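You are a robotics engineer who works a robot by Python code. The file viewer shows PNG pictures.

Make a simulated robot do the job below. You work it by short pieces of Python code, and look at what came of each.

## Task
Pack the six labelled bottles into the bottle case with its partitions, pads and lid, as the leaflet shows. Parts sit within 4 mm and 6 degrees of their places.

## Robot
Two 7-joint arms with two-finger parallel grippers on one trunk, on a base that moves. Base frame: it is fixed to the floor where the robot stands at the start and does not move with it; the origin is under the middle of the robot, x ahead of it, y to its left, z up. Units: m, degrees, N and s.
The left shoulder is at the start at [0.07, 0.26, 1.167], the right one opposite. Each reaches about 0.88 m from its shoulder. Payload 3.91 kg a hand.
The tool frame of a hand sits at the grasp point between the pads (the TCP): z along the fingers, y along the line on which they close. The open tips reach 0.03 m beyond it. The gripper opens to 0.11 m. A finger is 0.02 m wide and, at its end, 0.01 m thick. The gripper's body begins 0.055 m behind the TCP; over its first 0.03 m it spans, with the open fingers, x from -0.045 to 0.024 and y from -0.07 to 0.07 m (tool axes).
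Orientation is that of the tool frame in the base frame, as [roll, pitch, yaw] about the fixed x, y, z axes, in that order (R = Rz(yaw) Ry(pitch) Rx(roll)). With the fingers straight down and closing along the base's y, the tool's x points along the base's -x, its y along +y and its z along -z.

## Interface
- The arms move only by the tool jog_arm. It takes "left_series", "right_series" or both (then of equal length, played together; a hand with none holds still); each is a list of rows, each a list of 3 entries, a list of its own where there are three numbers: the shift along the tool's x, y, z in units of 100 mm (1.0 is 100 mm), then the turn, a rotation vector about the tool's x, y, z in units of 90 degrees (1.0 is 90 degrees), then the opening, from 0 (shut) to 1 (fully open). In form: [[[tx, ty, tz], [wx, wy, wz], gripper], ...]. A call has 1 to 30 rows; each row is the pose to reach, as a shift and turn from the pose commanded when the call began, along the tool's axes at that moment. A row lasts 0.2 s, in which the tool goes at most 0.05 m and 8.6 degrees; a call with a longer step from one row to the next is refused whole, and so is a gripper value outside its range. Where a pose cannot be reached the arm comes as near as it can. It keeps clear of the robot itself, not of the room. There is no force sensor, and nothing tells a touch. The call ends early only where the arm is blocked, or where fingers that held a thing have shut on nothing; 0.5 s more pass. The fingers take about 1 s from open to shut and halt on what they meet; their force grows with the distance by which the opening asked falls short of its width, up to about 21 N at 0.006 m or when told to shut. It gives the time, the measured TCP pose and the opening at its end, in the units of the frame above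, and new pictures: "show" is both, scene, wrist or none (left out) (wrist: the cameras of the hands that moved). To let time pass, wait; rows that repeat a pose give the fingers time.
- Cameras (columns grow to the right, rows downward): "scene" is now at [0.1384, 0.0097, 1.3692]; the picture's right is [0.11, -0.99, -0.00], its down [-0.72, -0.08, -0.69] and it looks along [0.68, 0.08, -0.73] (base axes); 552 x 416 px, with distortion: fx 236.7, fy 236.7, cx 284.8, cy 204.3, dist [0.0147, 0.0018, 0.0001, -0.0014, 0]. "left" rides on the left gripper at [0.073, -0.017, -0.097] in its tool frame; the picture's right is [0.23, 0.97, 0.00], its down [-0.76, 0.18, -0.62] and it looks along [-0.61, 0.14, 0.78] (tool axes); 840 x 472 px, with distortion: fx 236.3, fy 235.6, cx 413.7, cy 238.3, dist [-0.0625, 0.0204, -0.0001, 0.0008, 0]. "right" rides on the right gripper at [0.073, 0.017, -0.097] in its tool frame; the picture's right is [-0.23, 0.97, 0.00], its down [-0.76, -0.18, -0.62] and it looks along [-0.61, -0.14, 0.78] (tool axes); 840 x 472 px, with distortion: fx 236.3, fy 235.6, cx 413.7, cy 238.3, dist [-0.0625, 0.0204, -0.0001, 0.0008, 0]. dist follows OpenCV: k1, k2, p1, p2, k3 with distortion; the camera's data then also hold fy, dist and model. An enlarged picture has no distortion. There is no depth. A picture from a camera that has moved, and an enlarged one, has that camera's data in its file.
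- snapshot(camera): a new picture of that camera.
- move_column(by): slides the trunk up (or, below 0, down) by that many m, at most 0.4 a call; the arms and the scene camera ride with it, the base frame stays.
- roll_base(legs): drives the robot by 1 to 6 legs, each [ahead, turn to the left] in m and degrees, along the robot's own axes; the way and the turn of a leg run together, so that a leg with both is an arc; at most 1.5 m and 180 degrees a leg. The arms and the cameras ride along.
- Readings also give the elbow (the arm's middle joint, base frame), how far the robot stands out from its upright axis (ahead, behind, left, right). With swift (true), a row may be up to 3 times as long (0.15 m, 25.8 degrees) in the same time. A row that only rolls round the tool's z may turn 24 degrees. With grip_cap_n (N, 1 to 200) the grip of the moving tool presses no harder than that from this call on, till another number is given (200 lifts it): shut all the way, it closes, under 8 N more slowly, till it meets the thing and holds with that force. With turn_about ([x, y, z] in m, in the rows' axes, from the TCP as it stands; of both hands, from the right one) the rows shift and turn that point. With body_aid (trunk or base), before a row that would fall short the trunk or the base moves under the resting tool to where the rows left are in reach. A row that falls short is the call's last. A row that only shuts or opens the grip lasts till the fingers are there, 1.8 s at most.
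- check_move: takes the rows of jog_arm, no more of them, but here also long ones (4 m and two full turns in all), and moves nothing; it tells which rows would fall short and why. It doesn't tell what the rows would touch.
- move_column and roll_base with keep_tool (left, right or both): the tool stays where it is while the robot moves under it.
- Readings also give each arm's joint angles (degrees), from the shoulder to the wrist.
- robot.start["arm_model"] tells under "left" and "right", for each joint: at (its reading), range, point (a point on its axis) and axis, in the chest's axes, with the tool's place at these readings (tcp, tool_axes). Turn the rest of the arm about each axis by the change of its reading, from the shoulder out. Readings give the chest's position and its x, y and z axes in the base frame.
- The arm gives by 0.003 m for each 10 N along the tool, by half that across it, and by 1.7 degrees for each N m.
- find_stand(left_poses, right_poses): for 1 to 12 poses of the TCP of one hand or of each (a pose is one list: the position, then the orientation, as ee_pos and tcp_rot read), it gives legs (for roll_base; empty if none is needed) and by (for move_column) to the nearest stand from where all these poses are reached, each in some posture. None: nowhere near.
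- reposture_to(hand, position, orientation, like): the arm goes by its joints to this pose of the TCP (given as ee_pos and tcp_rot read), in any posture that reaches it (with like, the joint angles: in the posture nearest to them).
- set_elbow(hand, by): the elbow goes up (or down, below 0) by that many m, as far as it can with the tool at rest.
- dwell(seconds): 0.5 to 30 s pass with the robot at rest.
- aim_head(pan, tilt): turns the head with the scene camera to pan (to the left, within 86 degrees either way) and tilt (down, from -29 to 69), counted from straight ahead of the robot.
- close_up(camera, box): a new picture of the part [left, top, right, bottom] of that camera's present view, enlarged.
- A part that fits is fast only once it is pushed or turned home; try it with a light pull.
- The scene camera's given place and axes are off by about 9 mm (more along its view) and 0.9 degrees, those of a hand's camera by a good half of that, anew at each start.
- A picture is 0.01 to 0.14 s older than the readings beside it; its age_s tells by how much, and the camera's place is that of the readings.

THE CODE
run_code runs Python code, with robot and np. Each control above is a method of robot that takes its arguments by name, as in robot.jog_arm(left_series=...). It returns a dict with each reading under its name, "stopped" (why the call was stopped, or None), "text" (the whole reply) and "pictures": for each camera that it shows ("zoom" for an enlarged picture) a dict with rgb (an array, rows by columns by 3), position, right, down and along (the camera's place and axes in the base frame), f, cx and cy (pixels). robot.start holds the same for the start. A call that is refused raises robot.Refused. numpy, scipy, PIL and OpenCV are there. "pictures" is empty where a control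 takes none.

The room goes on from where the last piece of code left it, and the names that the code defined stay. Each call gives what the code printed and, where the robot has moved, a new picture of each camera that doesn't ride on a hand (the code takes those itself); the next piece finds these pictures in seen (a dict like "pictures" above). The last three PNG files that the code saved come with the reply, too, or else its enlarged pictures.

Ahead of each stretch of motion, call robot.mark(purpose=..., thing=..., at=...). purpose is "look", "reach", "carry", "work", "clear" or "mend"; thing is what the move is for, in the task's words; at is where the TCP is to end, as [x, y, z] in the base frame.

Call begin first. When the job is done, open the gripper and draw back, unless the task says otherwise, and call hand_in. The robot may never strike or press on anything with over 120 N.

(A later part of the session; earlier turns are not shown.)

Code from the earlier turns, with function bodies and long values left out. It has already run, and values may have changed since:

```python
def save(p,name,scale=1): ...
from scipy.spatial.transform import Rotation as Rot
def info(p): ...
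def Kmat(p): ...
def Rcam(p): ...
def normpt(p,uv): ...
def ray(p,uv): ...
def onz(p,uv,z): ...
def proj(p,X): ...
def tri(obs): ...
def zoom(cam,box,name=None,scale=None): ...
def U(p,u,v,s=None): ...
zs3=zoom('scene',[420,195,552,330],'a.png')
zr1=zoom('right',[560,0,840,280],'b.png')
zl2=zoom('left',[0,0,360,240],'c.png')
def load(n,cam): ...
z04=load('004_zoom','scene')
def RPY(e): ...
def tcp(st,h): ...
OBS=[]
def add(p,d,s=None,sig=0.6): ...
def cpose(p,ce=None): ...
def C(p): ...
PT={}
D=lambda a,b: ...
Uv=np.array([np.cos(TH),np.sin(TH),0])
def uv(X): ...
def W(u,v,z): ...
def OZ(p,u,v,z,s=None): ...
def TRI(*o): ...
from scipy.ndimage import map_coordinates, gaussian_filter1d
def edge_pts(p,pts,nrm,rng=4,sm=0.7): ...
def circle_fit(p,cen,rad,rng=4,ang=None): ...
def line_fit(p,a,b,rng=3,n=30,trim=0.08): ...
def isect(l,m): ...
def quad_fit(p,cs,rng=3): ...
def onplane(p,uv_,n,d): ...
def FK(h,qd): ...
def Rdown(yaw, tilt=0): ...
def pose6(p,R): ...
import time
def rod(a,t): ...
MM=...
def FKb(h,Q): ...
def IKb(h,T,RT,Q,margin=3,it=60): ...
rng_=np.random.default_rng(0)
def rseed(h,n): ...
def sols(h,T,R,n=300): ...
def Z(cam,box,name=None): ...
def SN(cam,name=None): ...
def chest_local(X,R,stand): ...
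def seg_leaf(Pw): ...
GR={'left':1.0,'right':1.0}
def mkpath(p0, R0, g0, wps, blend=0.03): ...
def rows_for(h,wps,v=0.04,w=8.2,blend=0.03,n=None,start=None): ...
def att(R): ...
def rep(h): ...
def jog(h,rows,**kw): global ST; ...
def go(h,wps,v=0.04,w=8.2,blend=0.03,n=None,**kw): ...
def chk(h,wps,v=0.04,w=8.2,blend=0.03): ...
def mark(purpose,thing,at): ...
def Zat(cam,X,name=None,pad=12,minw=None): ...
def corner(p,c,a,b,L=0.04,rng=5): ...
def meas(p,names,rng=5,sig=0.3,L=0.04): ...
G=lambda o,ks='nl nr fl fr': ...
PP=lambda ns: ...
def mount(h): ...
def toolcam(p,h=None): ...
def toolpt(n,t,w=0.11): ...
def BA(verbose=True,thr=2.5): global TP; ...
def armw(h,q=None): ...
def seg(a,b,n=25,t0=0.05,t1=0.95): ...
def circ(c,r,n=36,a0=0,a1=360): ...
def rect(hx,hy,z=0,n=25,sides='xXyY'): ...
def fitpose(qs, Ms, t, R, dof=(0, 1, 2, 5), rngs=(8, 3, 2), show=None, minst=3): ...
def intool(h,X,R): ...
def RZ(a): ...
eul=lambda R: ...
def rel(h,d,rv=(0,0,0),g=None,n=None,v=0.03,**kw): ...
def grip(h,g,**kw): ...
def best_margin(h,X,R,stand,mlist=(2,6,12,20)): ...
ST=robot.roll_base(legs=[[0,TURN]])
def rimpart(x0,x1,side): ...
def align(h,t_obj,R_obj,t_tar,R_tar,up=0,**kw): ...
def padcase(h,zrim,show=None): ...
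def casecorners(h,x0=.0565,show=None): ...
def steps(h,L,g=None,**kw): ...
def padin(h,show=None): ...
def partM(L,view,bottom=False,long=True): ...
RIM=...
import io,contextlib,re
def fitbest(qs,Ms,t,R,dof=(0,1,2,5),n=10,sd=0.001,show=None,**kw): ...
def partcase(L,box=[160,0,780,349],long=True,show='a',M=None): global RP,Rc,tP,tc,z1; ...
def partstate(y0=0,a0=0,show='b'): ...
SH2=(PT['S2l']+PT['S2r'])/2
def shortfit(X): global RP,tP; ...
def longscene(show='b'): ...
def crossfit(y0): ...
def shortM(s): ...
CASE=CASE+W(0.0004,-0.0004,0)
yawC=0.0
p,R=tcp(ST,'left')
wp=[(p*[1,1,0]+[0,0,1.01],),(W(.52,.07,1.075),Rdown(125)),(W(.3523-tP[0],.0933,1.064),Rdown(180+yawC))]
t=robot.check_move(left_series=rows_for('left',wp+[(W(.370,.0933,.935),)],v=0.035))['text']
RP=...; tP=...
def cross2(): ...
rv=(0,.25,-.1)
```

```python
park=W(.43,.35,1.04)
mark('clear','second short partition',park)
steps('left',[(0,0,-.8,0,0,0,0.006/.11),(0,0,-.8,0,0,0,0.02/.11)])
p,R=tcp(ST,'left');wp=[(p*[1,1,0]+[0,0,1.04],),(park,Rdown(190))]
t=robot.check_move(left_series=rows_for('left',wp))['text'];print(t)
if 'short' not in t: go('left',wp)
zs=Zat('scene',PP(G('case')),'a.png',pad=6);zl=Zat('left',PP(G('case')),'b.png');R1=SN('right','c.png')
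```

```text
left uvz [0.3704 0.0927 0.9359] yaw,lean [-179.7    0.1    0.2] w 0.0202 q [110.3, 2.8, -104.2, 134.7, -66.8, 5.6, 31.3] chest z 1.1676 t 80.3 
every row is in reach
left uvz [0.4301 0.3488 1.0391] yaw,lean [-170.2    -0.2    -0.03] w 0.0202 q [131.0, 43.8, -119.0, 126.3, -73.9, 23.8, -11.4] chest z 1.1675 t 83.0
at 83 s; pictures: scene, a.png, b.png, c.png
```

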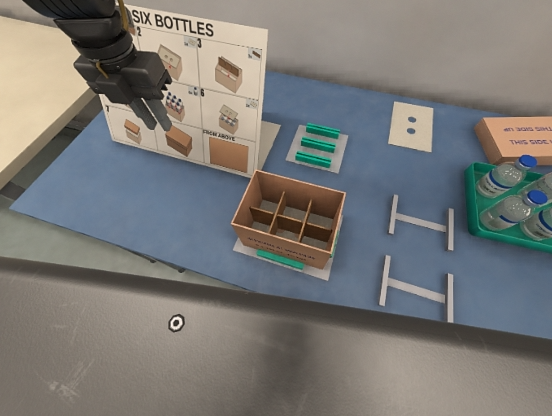

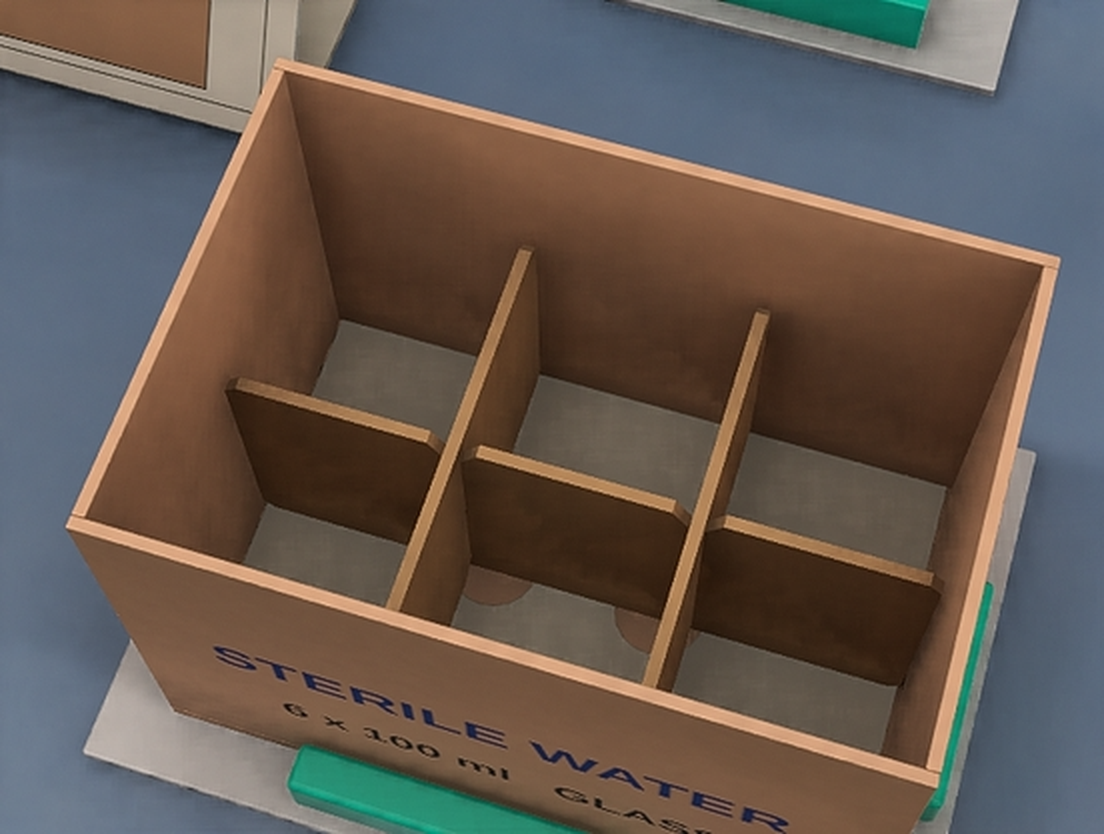

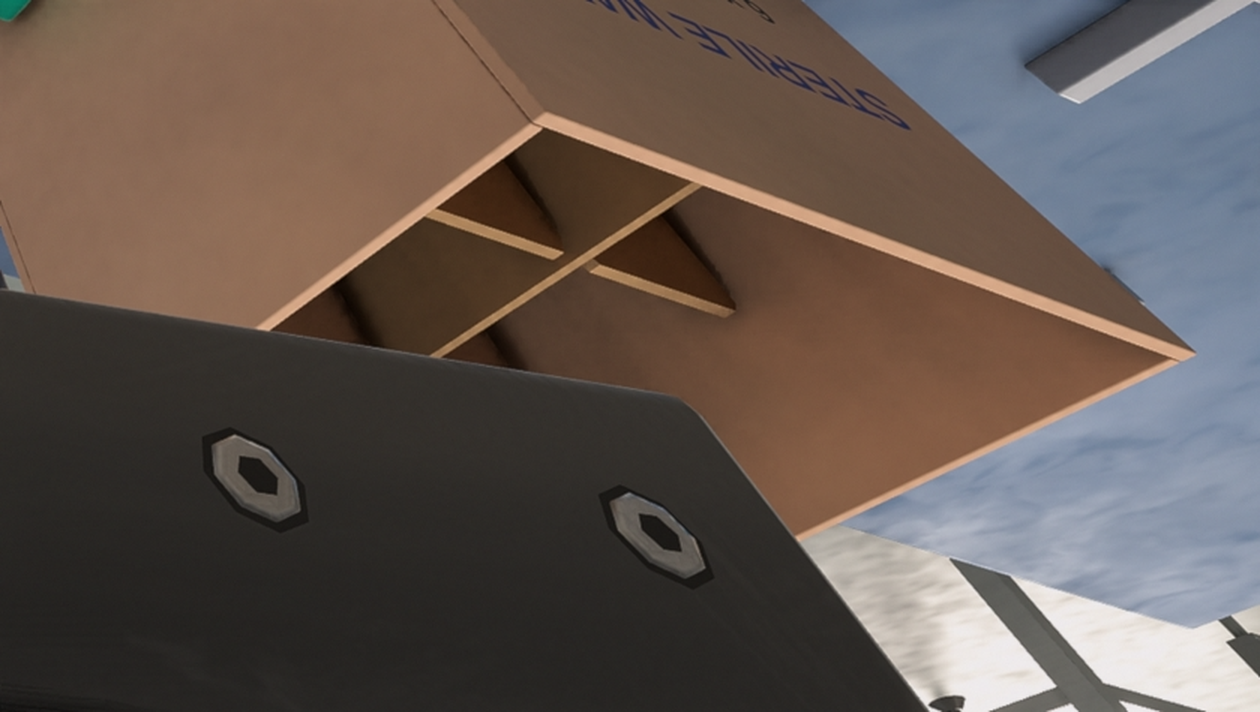

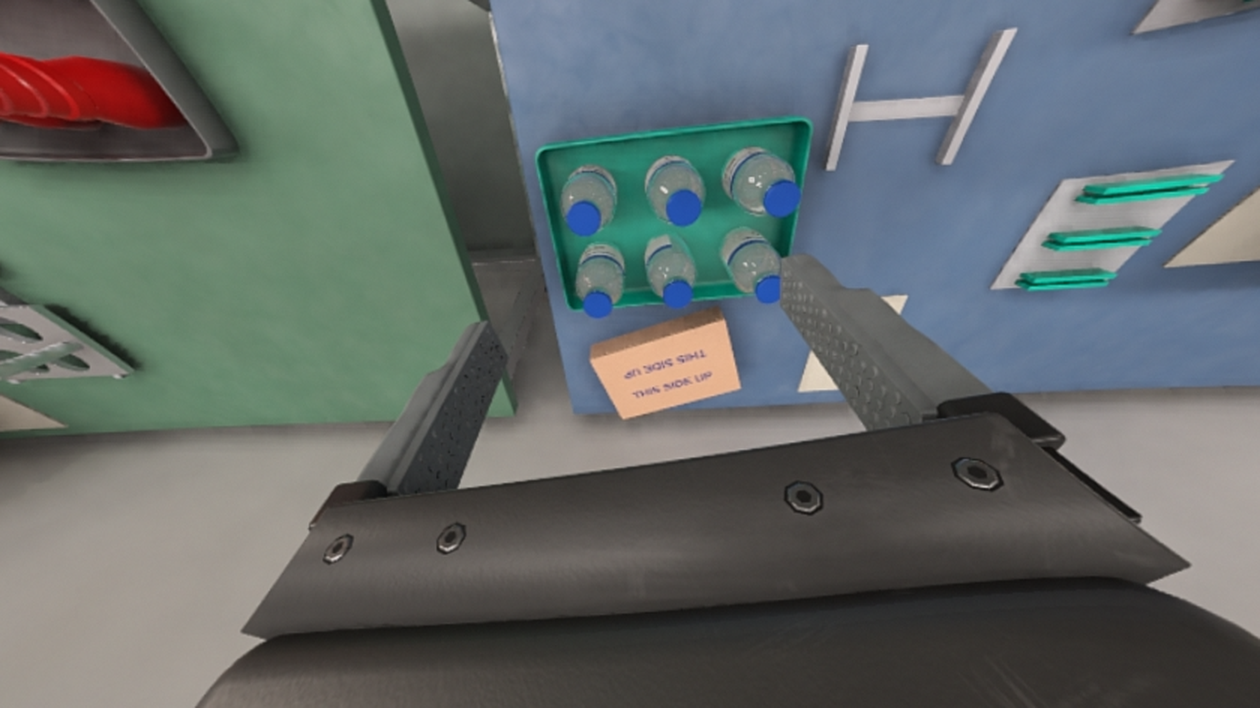

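```python
BN=['b%d'%i for i in range(1,7)]
zr=Zat('right',PP(BN),'a.png',pad=30)
zlid=Zat('right',PP(G('lid')));meas(zlid,G('lid'),6,L=0.06)
for n in BN:
    c,r,e=circle_fit(zr,PT[n]-[0,0,.0005],0.016,8);print(n,uv(c),uv(PT[n]),2*r,e)
zr3=Z('right',[530,0,840,200],'b.png')
zsb=Z('scene',[460,150,552,235],'c.png')
```

```text
lid_nl [621.6  62.6] [-3.4 -4.5] 0.04
lid_nr [157.5 204.4] [-3.5 -3.5] 0.05
lid_fl [677.9 302.1] [-1.1 -3.1] 0.04
lid_fr [270.6 407.9] [-0.6 -2.5] 0.05
b1 [ 0.591  -0.3485  0.9631] [ 0.5928 -0.3458  0.9636] 0.029711571728240366 0.00027990348831717464
b2 [ 0.5911 -0.4353  0.9631] [ 0.5926 -0.4339  0.9636] 0.029345228343523214 0.00013110058798374707
b3 [ 0.5975 -0.5113  0.9631] [ 0.5983 -0.5095  0.9636] 0.02946781836639808 0.0002203486978328657
b4 [ 0.5095 -0.3541  0.9631] [ 0.5106 -0.352   0.9636] 0.02958889670331518 0.00013435244756361715
b5 [ 0.513  -0.433   0.9631] [ 0.5139 -0.4313  0.9636] 0.02894920937651256 0.0001478012782950254
b6 [ 0.5161 -0.5144  0.9631] [ 0.5169 -0.5133  0.9636] 0.028950956163402503 0.00015271695008665497
at 83 s; pictures: a.png, b.png, c.png
```

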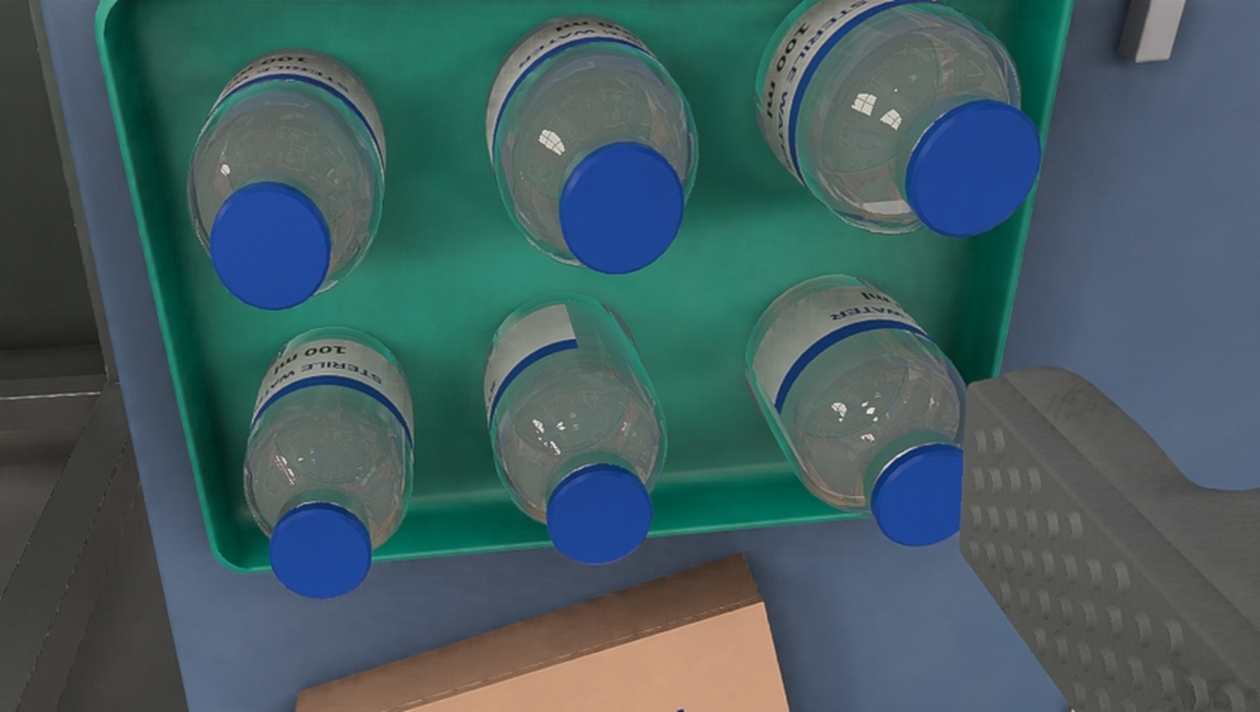

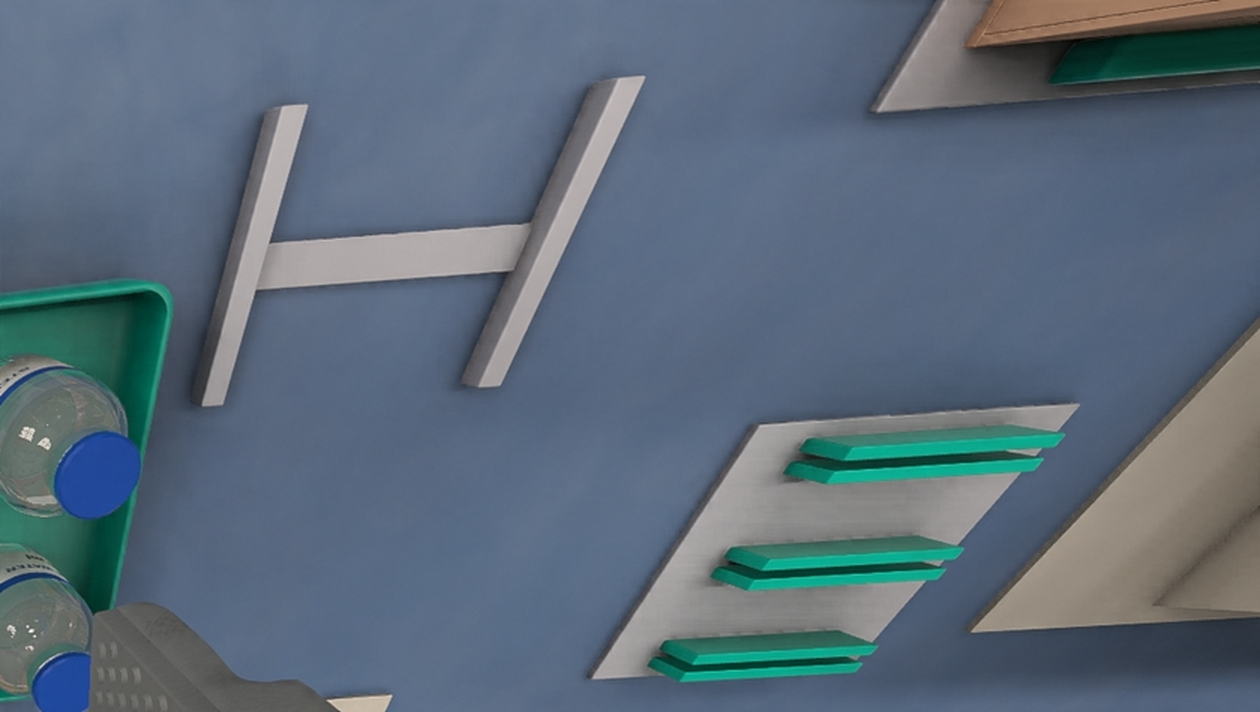

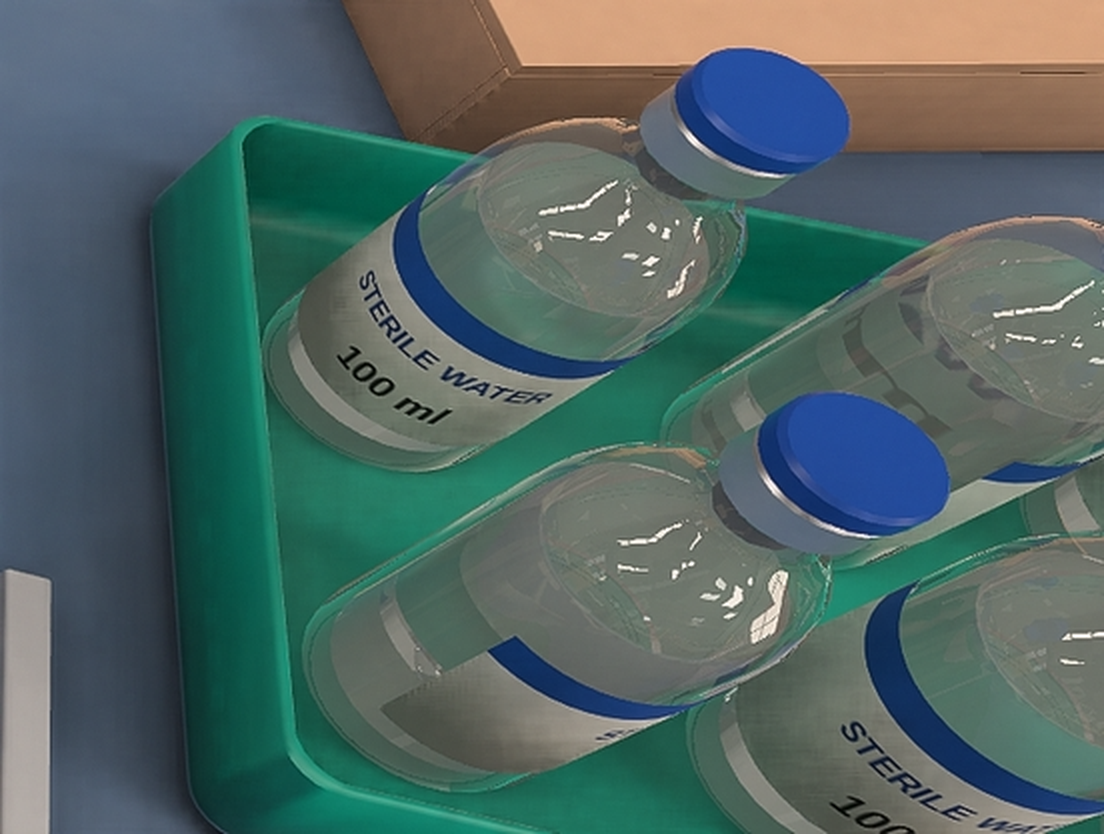

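```python
RC,ZC1,ZC2=0.0143,0.001,0.004
def capM(q,t,R):
    c=R.T@(q['position']-t);a=np.degrees(np.arctan2(c[1],c[0]));rho=np.hypot(c[0],c[1])
    h=np.degrees(np.arccos(min(1,RC/rho)))
    return np.r_[circ([0,0,ZC1],RC,30,a+h,a+360-h),circ([0,0,ZC2],RC,26,a-h,a+h)]
RD=Rdown(180)
OBS[:]=[o for o in OBS if o[0] not in BN]
for p,ns in ((zr,BN),(zsb,['b1','b4']),(z04,BN),(zl2,BN[:5]),(zs3,['b1','b4']),(zr1,['b4'])):
    for n in ns:
        q=C(p)
        with contextlib.redirect_stdout(io.StringIO()) as b: t,_=fitpose(q,capM(q,PT[n],RD),PT[n],RD,dof=(0,1),rngs=(8,4,3))
        print(n,p['cam'],uv(t),b.getvalue().strip());OBS.append((n,p,tuple(proj(q,t)[0]),0.5))
add(zr3,dict(H1_rf=(212,406),H1_lf=(488,386),H1_ln=(632,77),rack_nl=(1080,405),rack_nr=(759,425),fix_fr=(876,112),leafbase=(974,632)))
BA(False)
for n in BN+G('lid')+['padR_h1','padR_h2']: print(n,uv(PT[n]))
def axisdist(p,u,v,X):
    o,d=ray(C(p),U(p,u,v)[1]);s=((X-o)[:2]@d[:2])/(d[:2]@d[:2]);Y=o+s*d;return round(float(np.linalg.norm((Y-X)[:2])),4),round(float(X[2]-Y[2]),4)
def oncyl(p,u,v,X,r):
    o,d=ray(C(p),U(p,u,v)[1]);a=d[:2]@d[:2];b=(o-X)[:2]@d[:2];c=(o-X)[:2]@(o-X)[:2]-r*r;s=(-b-np.sqrt(b*b-a*c))/a;return round(float(X[2]-(o+s*d)[2]),4)
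print([axisdist(zsb,*x,PT['b1']) for x in [(350,256),(560,410),(440,180),(680,328),(520,128),(741,262),(560,120),(746,220),(660,96),(775,189)]])
print([oncyl(zsb,*x,PT['b1'],.026) for x in [(471,316),(447,329),(316,436)]],[oncyl(zsb,*x,PT['b1'],.0143) for x in [(716,137),(702,143),(667,168)]])
```

```text
b1 right [ 0.5922 -0.3476  0.9636] inliers 43 / 51 rms 0.22
b2 right [ 0.5922 -0.4351  0.9636] inliers 51 / 56 rms 0.31
b3 right [ 0.5986 -0.5115  0.9636] inliers 54 / 56 rms 0.2
b4 right [ 0.5101 -0.3534  0.9636] inliers 49 / 56 rms 0.23
b5 right [ 0.5134 -0.4327  0.9636] inliers 52 / 56 rms 0.19
b6 right [ 0.5166 -0.5146  0.9636] inliers 54 / 56 rms 0.18
b1 scene [ 0.5934 -0.3468  0.9636] inliers 28 / 56 rms 0.35
b4 scene [ 0.511  -0.3526  0.9636] inliers 37 / 56 rms 0.36
b1 scene [ 0.5944 -0.3469  0.9636] inliers 50 / 56 rms 0.28
b2 scene [ 0.5945 -0.4348  0.9636] inliers 47 / 56 rms 0.31
b3 scene [ 0.6013 -0.5119  0.9636] inliers 33 / 56 rms 0.25
b4 scene [ 0.5123 -0.353   0.9636] inliers 50 / 56 rms 0.27
b5 scene [ 0.5154 -0.4324  0.9636] inliers 43 / 56 rms 0.27
b6 scene [ 0.519  -0.515   0.9636] inliers 36 / 56 rms 0.27
b1 left [ 0.5936 -0.3466  0.9636] inliers 50 / 56 rms 0.28
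b2 left [ 0.5938 -0.434   0.9636] inliers 40 / 56 rms 0.32
b3 left [ 0.6002 -0.5106  0.9636] inliers 40 / 56 rms 0.38
b4 left [ 0.5112 -0.3526  0.9636] inliers 44 / 56 rms 0.29
b5 left [ 0.5146 -0.4318  0.9636] inliers 38 / 56 rms 0.26
b1 scene [ 0.5942 -0.3469  0.9636] inliers 48 / 56 rms 0.33
b4 scene [ 0.5117 -0.3528  0.9636] inliers 46 / 56 rms 0.33
b4 right [ 0.5134 -0.3514  0.9636] inliers 45 / 56 rms 0.26
rms 0.7050073675032454 view noise 0.03179857626685119 0.00036246717124952926
scene [-0.17 -1.05  0.36] [ 1.8 -5.7 -1.6] +- [0.05 0.04 0.04] [0.5 0.5 0.5]
left [-0.07 -0.46 -0.29] [-5.2  0.8  0.6] +- [0.05 0.04 0.04] [0.1 0.3 0.4]
right [ 0.63 -0.2   0.15] [-4.1 -1.2  9.3] +- [0.06 0.05 0.05] [0.1 0.3 0.4]
TP [ 0.0093  0.0559  0.0299  0.0232  0.046   0.0252 -0.0643]
big H2_lf right [582.  78.] [-0.8 -2.7]
big padL_fr scene [457. 114.] [-3.4 -0.3]
big padL_fr left [668.  42.] [-0.3  3. ]
b1 [ 0.593  -0.3466  0.9642]
b2 [ 0.5929 -0.4342  0.9642]
b3 [ 0.5992 -0.5107  0.9642]
b4 [ 0.5107 -0.3524  0.9642]
b5 [ 0.514  -0.4318  0.9642]
b6 [ 0.5171 -0.5138  0.9642]
lid_nl [ 0.6719 -0.3636  0.8854]
lid_nr [ 0.7261 -0.5394  0.8855]
lid_fl [ 0.7927 -0.3264  0.8855]
lid_fr [ 0.8469 -0.5022  0.8855]
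padR_h1 [ 0.7317 -0.1658  0.8531]
padR_h2 [ 0.7757 -0.1652  0.853 ]
[(0.0246, 0.0856), (0.0277, 0.0814), (0.0257, 0.0563), (0.0263, 0.0484), (0.0242, 0.0354), (0.0218, 0.0291), (0.0207, 0.0288), (0.0157, 0.0218), (0.0129, 0.0122), (0.0138, 0.0132)]
[0.0565, 0.0627, 0.1069] [0.0018, 0.0045, 0.0128]
at 83 s; pictures: none, as the robot has not moved
```

```python
need3=[('right',W(.3235,.122,.985),135),('right',W(.3235,.122,1.115),135),('right',W(.6,-.51,1.03),180),('right',W(.517,-.514,.978),180),('right',W(.517,-.514,1.02),180),('right',W(.5,-.35,1.07),180),('right',W(.45,-.15,1.11),180),('right',W(.3235,.008,1.115),225),('right',W(.3235,.008,.985),225),('right',W(.56,-.33,1.17),180),('right',W(.754,-.165,.88),90),('right',W(.352,.065,1.0),180)]
for z in (1.22,1.25,1.27,1.29,1.31):
    print(z,[best_margin(h,X,Rdown(y),(.0575,-.0185,9.6,z),(1,3,5,8,12))[0] for h,X,y in need3])
T,R,o,Rb=chest_local(W(.56,-.33,1.17),Rdown(180),(.0575,-.0185,9.6,1.28));A=sols('right',T,R);A=A[A[:,2]<0];print(A[::max(1,len(A)//6)].round(0))
```

```text
1.22 [3, 8, 5, 1, -1, 8, 5, 8, 5, 8, 12, 12]
1.25 [1, 5, 5, 5, -1, 8, 3, 5, 5, 8, 12, 8]
1.27 [1, 5, 8, 8, 1, 8, 3, 5, 8, 8, 12, 8]
1.29 [1, 5, 8, 8, 5, 12, 3, 5, 8, 8, 12, 8]
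1.31 [1, 3, 12, 12, 5, 12, 3, 5, 8, 12, 12, 8]
[[ 136.   52. -126.  117.  -81.   25.  -23.   26.  -54.   17.]
 [ 137.   52. -126.  117.  -81.   25.  -23.   26.  -54.   17.]
 [ 138.   52. -128.  117.  -80.   25.  -23.   25.  -54.   17.]
 [ 139.   51. -130.  117.  -78.   26.  -22.   25.  -54.   18.]
 [ 140.   51. -131.  117.  -77.   26.  -22.   25.  -54.   18.]
 [ 142.   50. -135.  117.  -74.   27.  -22.   25.  -53.   19.]
 [ 145.   47. -142.  118.  -69.   28.  -21.   24.  -52.   21.]]
at 83 s; pictures: none, as the robot has not moved
```

```python
mark('reach','first bottle',PT['b4']+[0,0,.014])
ST=robot.move_column(by=0.112);print(ST['stopped'],ST['chest position'])
P6=pose6(W(.55,-.34,1.18),Rdown(180))
try:
    ST=robot.reposture_to(hand='right',position=P6[:3],orientation=P6[3:],like=[142,50,-135,117,-74,27,-22]);print(ST['text'])
except robot.Refused as e: print('refused',e)
rep('right');SN('right','a.png');
```

```text
None [0.0612, -0.0001, 1.2787]
refused it found no way there; nothing moved
right uvz [ 0.5008 -0.4771  1.2831] yaw,lean [ 9.6  -0.1  -0.02] w 0.1099 q [155.5, 0.8, 117.1, 111.0, 35.3, 51.1, 148.1] chest z 1.2787 t 85.0
at 85 s; pictures: scene, a.png
```

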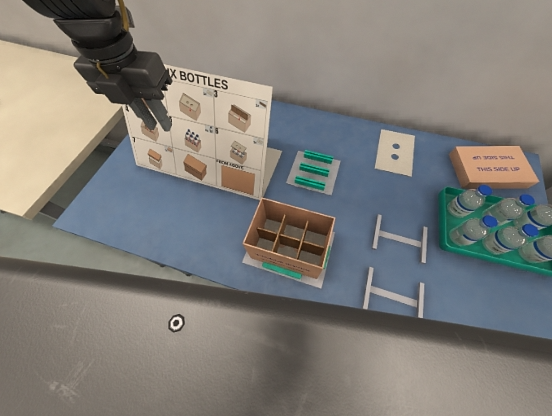

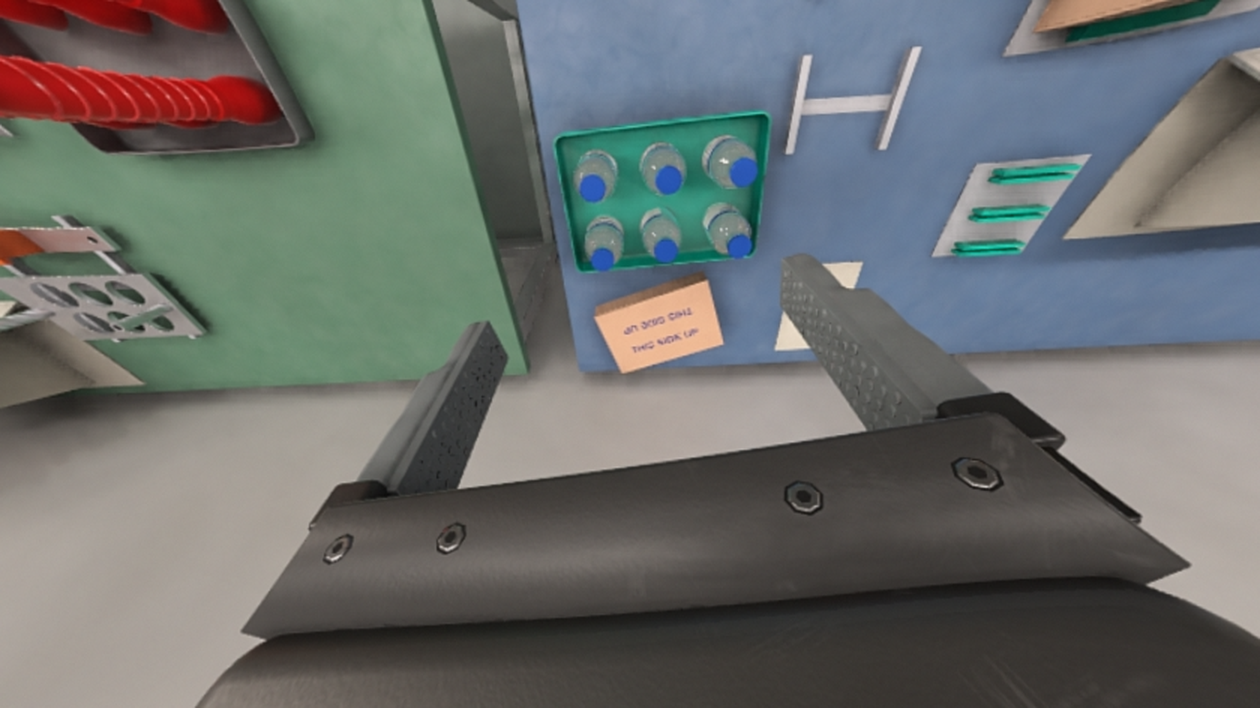

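```python
from scipy.optimize import minimize
Rb=np.array(ST['chest axes']).T;ob=np.array(ST['chest position'])
def legstat(qa,qb):
    s=np.linspace(0,1,25)[:,None];t,R,P,A=FKb('right',np.radians(np.array(qa)+(np.array(qb)-qa)*s))
    d=t[-1]-t[0];k=np.clip((t-t[0])@d/(d@d+1e-9),0,1);dev=np.linalg.norm(t-t[0]-k[:,None]*d,axis=1).max();sink=min(t[0,2],t[-1,2])-t[:,2].min()
    tw=t@Rb.T+ob;Pw=P@Rb.T+ob
    return dict(dev=dev,sink=sink,len=np.linalg.norm(np.diff(t,axis=0),axis=1).sum(),umax=(tw@Uv).max(),zt=tw[:,2].min(),ze=Pw[:,3:,2].min(),ymax=max(P[:,3:,1].max(),t[:,1].max()),xmin=t[:,0].min(),ztop=tw[:,2].max())
qa=np.array(ST['right_joint angles']);qe=np.array([142,50,-135,117,-74,27,-22.])
rg=np.degrees(MM['right']['rg'])
def cost(q):
    c=0
    for s in (legstat(qa,q),legstat(q,qe)):
        c+=s['len']+30*(max(0,s['dev']-.16)+max(0,s['sink']-.025)+max(0,s['umax']-.76)+max(0,1.17-s['zt'])+max(0,1.1-s['ze'])+max(0,s['ymax']+.15))
    return c+0.002*(np.abs(q-qa).max()+np.abs(q-qe).max())
res=[]
for i in range(8):
    r=minimize(cost,np.clip(np.array([70,30,0,80,0,0,60])+rng_.normal(0,25,7),rg[:,0]+8,rg[:,1]-8),method='Nelder-Mead',bounds=np.c_[rg[:,0]+8,rg[:,1]-8],options=dict(maxfev=700,adaptive=True));res.append((r.fun,r.x))
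res.sort(key=lambda x:x[0])
for f,q in res[:4]:
    print(round(f,2),q.round(0));print({k:round(float(v),2) for k,v in legstat(qa,q).items()});print({k:round(float(v),2) for k,v in legstat(q,qe).items()})
```

```text
4.12 [162.  79. -33. 136. -76. 107.  17.]
{'dev': 0.23, 'sink': 0.03, 'len': 0.87, 'umax': 0.5, 'zt': 1.26, 'ze': 1.37, 'ymax': -0.29, 'xmin': -0.12, 'ztop': 1.4}
{'dev': 0.16, 'sink': 0.0, 'len': 0.6, 'umax': 0.56, 'zt': 1.17, 'ze': 1.3, 'ymax': -0.27, 'xmin': 0.04, 'ztop': 1.43}
4.13 [161.  79. -32. 136. -76. 107.  10.]
{'dev': 0.23, 'sink': 0.03, 'len': 0.87, 'umax': 0.5, 'zt': 1.26, 'ze': 1.37, 'ymax': -0.29, 'xmin': -0.12, 'ztop': 1.4}
{'dev': 0.16, 'sink': 0.0, 'len': 0.6, 'umax': 0.56, 'zt': 1.17, 'ze': 1.3, 'ymax': -0.27, 'xmin': 0.04, 'ztop': 1.43}
4.21 [143.  72. -18. 136. -76. 107.  92.]
{'dev': 0.24, 'sink': 0.02, 'len': 0.83, 'umax': 0.5, 'zt': 1.26, 'ze': 1.38, 'ymax': -0.29, 'xmin': -0.1, 'ztop': 1.41}
{'dev': 0.16, 'sink': 0.0, 'len': 0.59, 'umax': 0.56, 'zt': 1.17, 'ze': 1.3, 'ymax': -0.25, 'xmin': 0.06, 'ztop': 1.42}
5.57 [ 41. 113.  29.  10. -76.  -3.   4.]
{'dev': 0.16, 'sink': 0.05, 'len': 1.13, 'umax': 0.5, 'zt': 1.23, 'ze': 1.28, 'ymax': -0.29, 'xmin': -0.0, 'ztop': 1.6}
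{'dev': 0.23, 'sink': 0.0, 'len': 0.99, 'umax': 0.72, 'zt': 1.17, 'ze': 1.3, 'ymax': -0.38, 'xmin': 0.14, 'ztop': 1.45}
at 85 s; pictures: none, as the robot has not moved
```

```python
def legcost(QA,QB,n=13):
    s=np.linspace(0,1,n)[None,:,None];Q=QA[:,None]+(QB-QA)[:,None]*s;N=len(Q)
    t,R,P,A=FKb('right',np.radians(Q.reshape(-1,7)));t=t.reshape(N,n,3);P=P.reshape(N,n,7,3)
    d=(t[:,-1]-t[:,0])[:,None];k=np.clip(((t-t[:,:1])*d).sum(2)/((d*d).sum(2)+1e-9),0,1);dev=np.linalg.norm(t-t[:,:1]-k[...,None]*d,axis=2).max(1)
    sink=np.minimum(t[:,0,2],t[:,-1,2])-t[:,:,2].min(1);tw=t@Rb.T+ob;Pw=P@Rb.T+ob;pos=lambda x:np.maximum(0,x)
    pen=pos(dev-.17)+pos(sink-.03)+pos((tw@Uv).max(1)-.76)+pos((Pw[:,:,4:]@Uv).max((1,2))-.74)+pos(1.17-tw[...,2].min(1))+pos(1.08-Pw[:,:,3:,2].min((1,2)))+pos(1.2-Pw[:,:,5:,2].min((1,2)))+pos(P[:,:,3:,1].max((1,2))+.15)+pos(t[...,1].max(1)+.05)+pos(.25-t[...,0].min(1))
    return np.linalg.norm(np.diff(t,axis=1),axis=2).sum(1)+0.5*np.linalg.norm(np.diff(P[:,:,3],axis=1),axis=2).sum(1)+0.001*np.linalg.norm(QB-QA,axis=1),pen
def plan(nm,it=120,N=250):
    lo=np.tile(rg[:,0]+8,nm);hi=np.tile(rg[:,1]-8,nm)
    def ev(X):
        Qs=[np.tile(qa,(len(X),1))]+[X[:,7*i:7*i+7] for i in range(nm)]+[np.tile(qe,(len(X),1))];L=0;Pn=0
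        for a,b in zip(Qs,Qs[1:]): l,p=legcost(a,b);L=L+l;Pn=Pn+p
        return L+20*Pn,Pn
    X=rng_.uniform(lo,hi,(N,7*nm));c,_=ev(X)
    for k in range(it):
        b=X[np.argsort(c)[rng_.integers(0,N//8,N)]];V=X+0.6*(b-X)+0.6*(X[rng_.permutation(N)]-X[rng_.permutation(N)]);V=np.clip(np.where(rng_.random(X.shape)<.9,V,X),lo,hi)
        cv,_=ev(V);j=cv<c;X[j]=V[j];c[j]=cv[j]
    x=X[c.argmin()];print('cost',c.min(),'pen',ev(x[None])[1]);Qs=[qa]+list(x.reshape(-1,7))+[qe]
    for a,b in zip(Qs,Qs[1:]):
        t,R,P,A=FKb('right',np.radians([b]));print(b.round(0),uv(t[0]@Rb.T+ob).round(2),R[0][:,2].round(2),{k:round(float(v),2) for k,v in legstat(a,b).items()})
    return Qs
t0=time.time();pl1=plan(1);pl1b=plan(1);pl2=plan(2,300);print(time.time()-t0)
```

```text
cost 5.428121710166721 pen [0.1398]
[ 19.  84.  26.  10. -68. 107.  73.] [ 0.46 -0.82  1.36] [0.46 0.21 0.86] {'dev': 0.16, 'sink': 0.03, 'len': 0.75, 'umax': 0.5, 'zt': 1.25, 'ze': 1.2, 'ymax': -0.29, 'xmin': 0.11, 'ztop': 1.47}
[ 142.   50. -135.  117.  -74.   27.  -22.] [ 0.56 -0.33  1.17] [-0.    0.01 -1.  ] {'dev': 0.17, 'sink': 0.0, 'len': 0.81, 'umax': 0.69, 'zt': 1.17, 'ze': 1.2, 'ymax': -0.33, 'xmin': 0.26, 'ztop': 1.36}
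cost 6.178318122046278 pen [0.1609]
[124.   2. 122.  10. -76. -46.  84.] [ 0.62 -0.24  1.84] [-0.27  0.21  0.94] {'dev': 0.33, 'sink': 0.0, 'len': 1.01, 'umax': 0.75, 'zt': 1.28, 'ze': 1.42, 'ymax': -0.29, 'xmin': 0.36, 'ztop': 1.86}
[ 142.   50. -135.  117.  -74.   27.  -22.] [ 0.56 -0.33  1.17] [-0.    0.01 -1.  ] {'dev': 0.17, 'sink': 0.0, 'len': 1.2, 'umax': 0.65, 'zt': 1.17, 'ze': 1.3, 'ymax': -0.16, 'xmin': 0.36, 'ztop': 1.92}
cost 1.9976333702138085 pen [0.0006]
[ 87.  -7.  63.  97.  57. 107. 106.] [ 0.43 -0.43  1.37] [-0.96  0.25  0.14] {'dev': 0.09, 'sink': 0.01, 'len': 0.25, 'umax': 0.5, 'zt': 1.27, 'ze': 1.27, 'ymax': -0.24, 'xmin': 0.25, 'ztop': 1.37}
[ 74.  48. -36. 106. -76. 107.  36.] [ 0.43 -0.25  1.37] [-0.91  0.39  0.15] {'dev': 0.14, 'sink': 0.0, 'len': 0.37, 'umax': 0.43, 'zt': 1.37, 'ze': 1.23, 'ymax': -0.24, 'xmin': 0.25, 'ztop': 1.49}
[ 142.   50. -135.  117.  -74.   27.  -22.] [ 0.56 -0.33  1.17] [-0.    0.01 -1.  ] {'dev': 0.13, 'sink': 0.0, 'len': 0.4, 'umax': 0.56, 'zt': 1.17, 'ze': 1.23, 'ymax': -0.2, 'xmin': 0.32, 'ztop': 1.37}
11.326871156692505
at 85 s; pictures: none, as the robot has not moved
```

```python
_lc=legcost
def legcost(QA,QB,n=13):
    l,p=_lc(QA,QB,n)
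    return 0.6*l+0.004*np.linalg.norm((QB-QA)*[1,1,1,1,1,1.5,.5],axis=1),p+0.002*np.maximum(0,np.abs(QB[:,5])-75)
for k in range(3): pl=plan(2,300); globals()['pl3_%d'%k]=pl
```

```text
cost 2.8487151507108246 pen [0.0006]
[ 99.  -6.  63.  88. -11.  67. 101.] [ 0.47 -0.55  1.53] [-0.89 -0.44  0.12] {'dev': 0.14, 'sink': 0.0, 'len': 0.41, 'umax': 0.5, 'zt': 1.28, 'ze': 1.35, 'ymax': -0.25, 'xmin': 0.25, 'ztop': 1.53}
[ 89.  37. -13.  89. -61.  63.  50.] [ 0.49 -0.18  1.58] [-0.45  0.88  0.14] {'dev': 0.17, 'sink': 0.0, 'len': 0.54, 'umax': 0.49, 'zt': 1.53, 'ze': 1.31, 'ymax': -0.23, 'xmin': 0.25, 'ztop': 1.69}
[ 142.   50. -135.  117.  -74.   27.  -22.] [ 0.56 -0.33  1.17] [-0.    0.01 -1.  ] {'dev': 0.17, 'sink': 0.0, 'len': 0.6, 'umax': 0.58, 'zt': 1.17, 'ze': 1.3, 'ymax': -0.13, 'xmin': 0.4, 'ztop': 1.58}
cost 2.8487168351575027 pen [0.0006]
[ 99.  -6.  63.  88. -10.  67. 100.] [ 0.47 -0.55  1.53] [-0.89 -0.44  0.11] {'dev': 0.14, 'sink': 0.0, 'len': 0.41, 'umax': 0.5, 'zt': 1.28, 'ze': 1.35, 'ymax': -0.25, 'xmin': 0.25, 'ztop': 1.53}
[ 89.  37. -13.  89. -61.  63.  50.] [ 0.49 -0.18  1.58] [-0.45  0.88  0.14] {'dev': 0.17, 'sink': 0.0, 'len': 0.54, 'umax': 0.49, 'zt': 1.53, 'ze': 1.31, 'ymax': -0.23, 'xmin': 0.25, 'ztop': 1.69}
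[ 142.   50. -135.  117.  -74.   27.  -22.] [ 0.56 -0.33  1.17] [-0.    0.01 -1.  ] {'dev': 0.17, 'sink': 0.0, 'len': 0.6, 'umax': 0.58, 'zt': 1.17, 'ze': 1.3, 'ymax': -0.13, 'xmin': 0.4, 'ztop': 1.58}
cost 2.848715483214365 pen [0.0006]
[ 99.  -6.  63.  88. -10.  67. 100.] [ 0.47 -0.55  1.53] [-0.89 -0.44  0.12] {'dev': 0.14, 'sink': 0.0, 'len': 0.41, 'umax': 0.5, 'zt': 1.28, 'ze': 1.35, 'ymax': -0.25, 'xmin': 0.25, 'ztop': 1.53}
[ 89.  37. -13.  89. -61.  63.  50.] [ 0.49 -0.18  1.58] [-0.45  0.88  0.14] {'dev': 0.17, 'sink': 0.0, 'len': 0.54, 'umax': 0.49, 'zt': 1.53, 'ze': 1.31, 'ymax': -0.23, 'xmin': 0.25, 'ztop': 1.69}
[ 142.   50. -135.  117.  -74.   27.  -22.] [ 0.56 -0.33  1.17] [-0.    0.01 -1.  ] {'dev': 0.17, 'sink': 0.0, 'len': 0.6, 'umax': 0.58, 'zt': 1.17, 'ze': 1.3, 'ymax': -0.13, 'xmin': 0.4, 'ztop': 1.58}
at 85 s; pictures: none, as the robot has not moved
```

```python
def repo(q,P6=None):
    global ST
    if P6 is None:
        t,R,P,A=FKb('right',np.radians([q]));P6=pose6(t[0]@Rb.T+ob,Rot.from_matrix(Rb@R[0]).as_matrix())
    try:
        ST=robot.reposture_to(hand='right',position=P6[:3],orientation=P6[3:],like=[float(x) for x in q]);rep('right');return not ST['stopped']
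    except robot.Refused as e: print('refused',e);return False
ok=repo(pl[1]) and repo(pl[2]) and repo(qe,P6)
print(ok)
SN('right','a.png');
```

```text
refused it found no way there; nothing moved
False
at 85 s; pictures: scene, a.png
```

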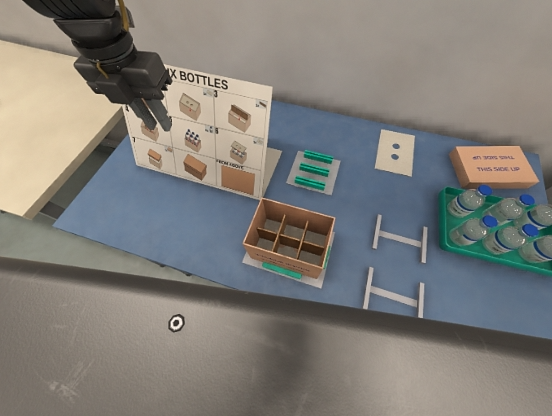

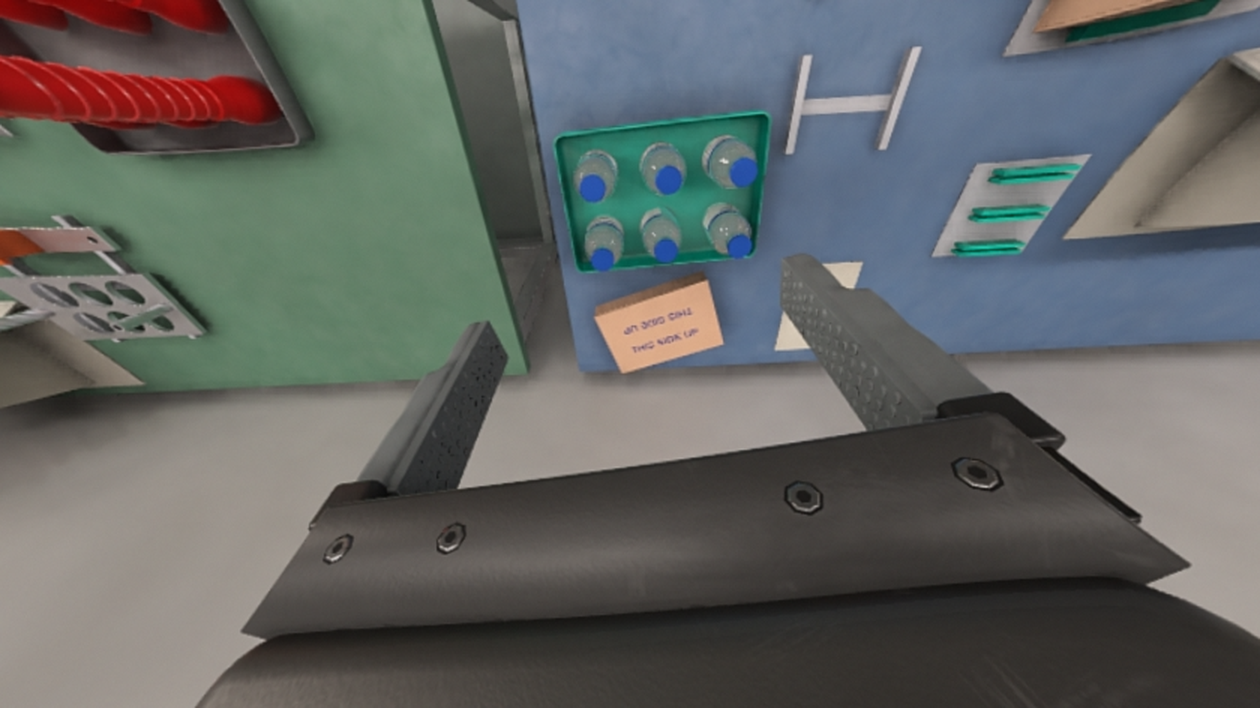

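```python
def jpath(Qs,n):
    Qs=np.array(Qs);s=np.linspace(0,len(Qs)-1,n+1)[1:];Q=np.stack([np.interp(s,np.arange(len(Qs)),Qs[:,i]) for i in range(7)],1)
    t,R,P,A=FKb('right',np.radians(Q));return [(a@Rb.T+ob,Rot.from_matrix(Rb@b).as_matrix()) for a,b in zip(t,R)]
def torows(h,poses,g=None):
    p0,R0=tcp(ST,h);rows=[];prev=np.zeros(3)
    for p,R in poses:
        rv=Rot.from_matrix(R0.T@R).as_rotvec();m=np.linalg.norm(rv)
        if m>1e-6:
            alt=rv*(m-2*np.pi)/m
            if np.linalg.norm(alt-prev)<np.linalg.norm(rv-prev): rv=alt
        prev=rv;rows.append([[float(x) for x in R0.T@(p-p0)*10],[float(x) for x in np.degrees(rv)/90],GR[h] if g is None else g])
    return rows
tail=[(W(.51,-.35,1.05),Rdown(180)),(W(.38,.12,1.11),Rdown(200))]
def tryp(poses):
    try: print(robot.check_move(right_series=torows('right',poses))['text'])
    except robot.Refused as e: print('refused',e)
tryp(jpath(pl,27)+tail);tryp(jpath(pl2,27)+tail)
tryp([(W(.53,-.4,1.2),Rdown(90))]+tail)
for Qs in (pl,pl2):
    ps=jpath(Qs,90);print(sum(np.degrees(Rot.from_matrix(a[1].T@b[1]).magnitude()) for a,b in zip(ps,ps[1:])))
```

```text
every row is in reach
every row is in reach
right hand would fall short: row 3 (row 3: the arm would meet the robot's body; short by 0.39 m and 16.0 degrees; another posture of the arm reaches the last pose; with body_aid the robot looks for a place from which the rows are in reach)
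304.2527522882248
381.0498679556875
at 85 s; pictures: scene
```

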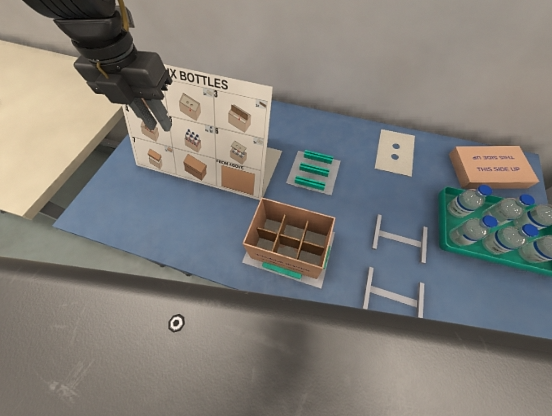

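```python
mark('look','free space above the bottles',tcp(ST,'right')[0])
ST=robot.aim_head(pan=-12,tilt=8)
S=SN('scene','a.png')
```

```text
at 87 s; pictures: scene, a.png
```

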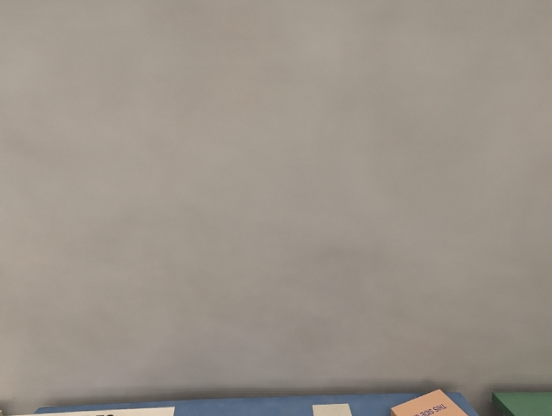

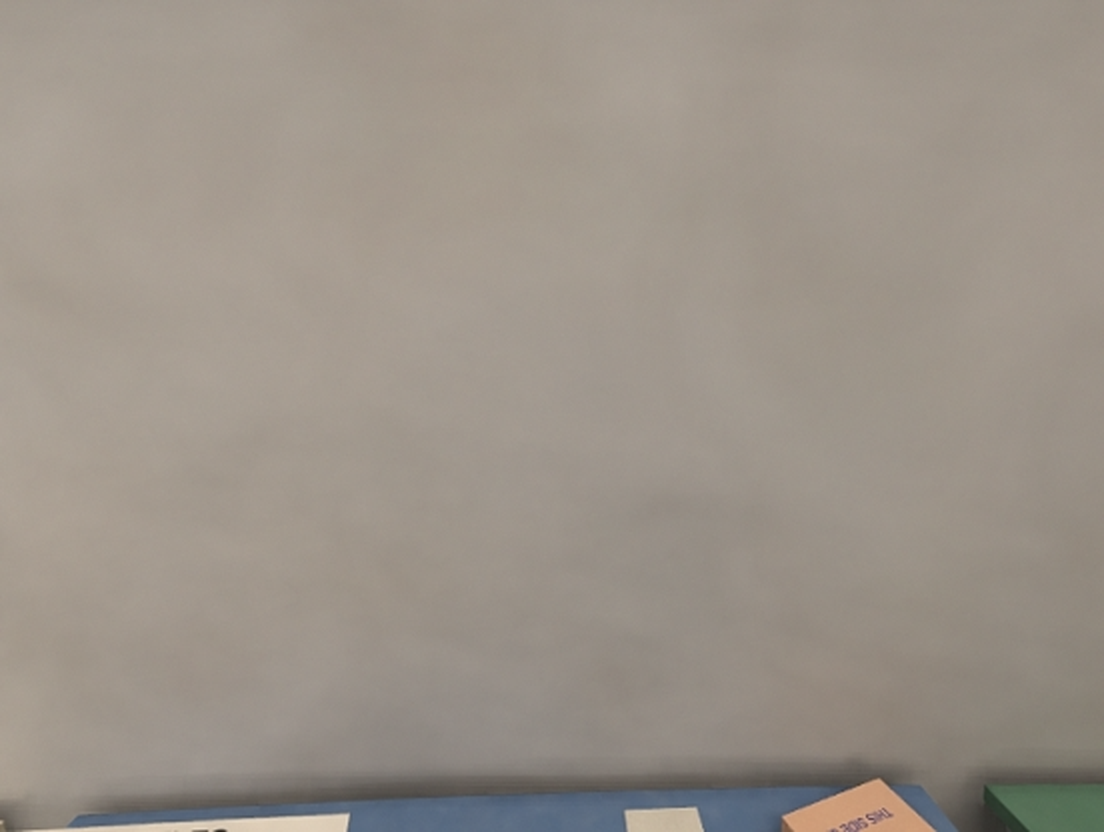

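```python
ST=robot.aim_head(pan=-12,tilt=52)
from scipy.interpolate import CubicSpline
Rb=np.array(ST['chest axes']).T;ob=np.array(ST['chest position'])
endp=(PT['b4']+[0,0,0.06],Rdown(225))
Qe,e,_=IKb('right',[Rb.T@(endp[0]+[0,0,.1]-ob)],Rb.T@endp[1],np.radians([qe]),margin=8);print(np.degrees(Qe),e)
Qs=np.array([ST['right_joint angles'],pl[1],pl[2],np.degrees(Qe[0])]);Qs[1,6]=90;Qs[2,6]=25
s=np.r_[0,np.cumsum(np.linalg.norm(np.diff(Qs,axis=0),axis=1))];ss=np.linspace(0,s[-1],500)
Q=np.stack([np.interp(ss,s,Qs[:,i]) for i in range(7)],1);Q=gaussian_filter1d(np.r_[2*Q[0]-Q[100:0:-1],Q,2*Q[-1]-Q[-2:-102:-1]],22,axis=0)[100:-100]
t,R,P,A=FKb('right',np.radians(Q));X=t@Rb.T+ob;RR=Rot.from_matrix(Rb@R)
p0,R0=tcp(ST,'right');f=np.linspace(0,1,500)[:,None];X=X+(p0-X[0])*(1-f)+(endp[0]+[0,0,.1]-X[-1])*f
X=np.r_[X,X[-1]+np.linspace(0,1,40)[1:,None]*[0,0,-.1]];RR=Rot.concatenate([RR,Rot.from_matrix([endp[1]]*39)])
c=np.r_[0,np.cumsum(np.maximum(np.linalg.norm(np.diff(X,axis=0),axis=1)/.044,np.degrees((RR[:-1].inv()*RR[1:]).magnitude())/7.7))];n=int(c[-1]+2.6)
sp=np.minimum(1,np.minimum(np.arange(n)+1,n-np.arange(n))*0.4);ii=np.minimum(np.searchsorted(c,np.cumsum(sp)/sp.sum()*c[-1]-1e-9),len(c)-1)
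SW=[(X[i],RR[i].as_matrix()) for i in ii];print(n,np.array([uv(x[0]) for x in SW[::4]]).round(2))
tryp(SW[1::2]+[SW[-1],(W(.38,.12,1.11),Rdown(225))]);tryp(SW[:28])
```

```text
[[ 143.2082   57.1507 -138.9939  129.205   -72.5703   19.2623  -62.2839]] [0.]
45 [[ 0.5  -0.49  1.28]
 [ 0.44 -0.6   1.32]
 [ 0.41 -0.63  1.41]
 [ 0.43 -0.57  1.54]
 [ 0.39 -0.47  1.66]
 [ 0.39 -0.33  1.69]
 [ 0.45 -0.19  1.62]
 [ 0.5  -0.1   1.5 ]
 [ 0.53 -0.09  1.37]
 [ 0.56 -0.18  1.24]
 [ 0.53 -0.32  1.14]
 [ 0.51 -0.35  1.02]]
every row is in reach
every row is in reach
at 88 s; pictures: scene
```

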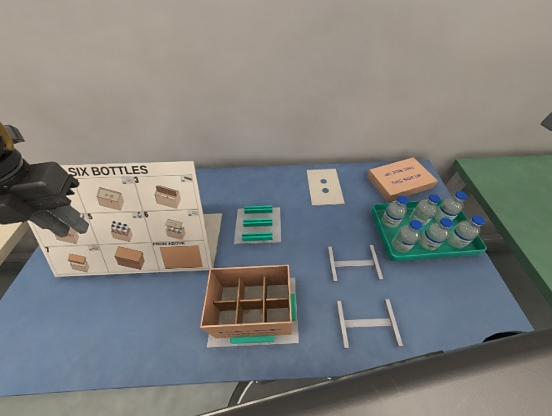

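```python
mark('reach','first bottle',PT['b4']+[0,0,.014])
rows=torows('right',SW[:22])
for i,r in enumerate(rows): r[2]=float(max(0.05/0.11,1-0.06*i))
d=np.array([r[1] for r in rows]);print(np.linalg.norm(d,axis=1).max()*90)
jog('right',rows);print(ST['right_elbow'])
tryp(SW[22:]+[(W(.38,.12,1.11),Rdown(225))])
```

```text
146.01551564546338
right uvz [ 0.3998 -0.288   1.6825] yaw,lean [ 37.79 -47.32  25.35] w 0.0512 q [90.0, 30.6, -3.2, 91.8, -14.1, 66.7, 62.7] chest z 1.2787 t 93.6 
[0.6181, -0.2253, 1.3124]
every row is in reach
at 94 s; pictures: scene
```

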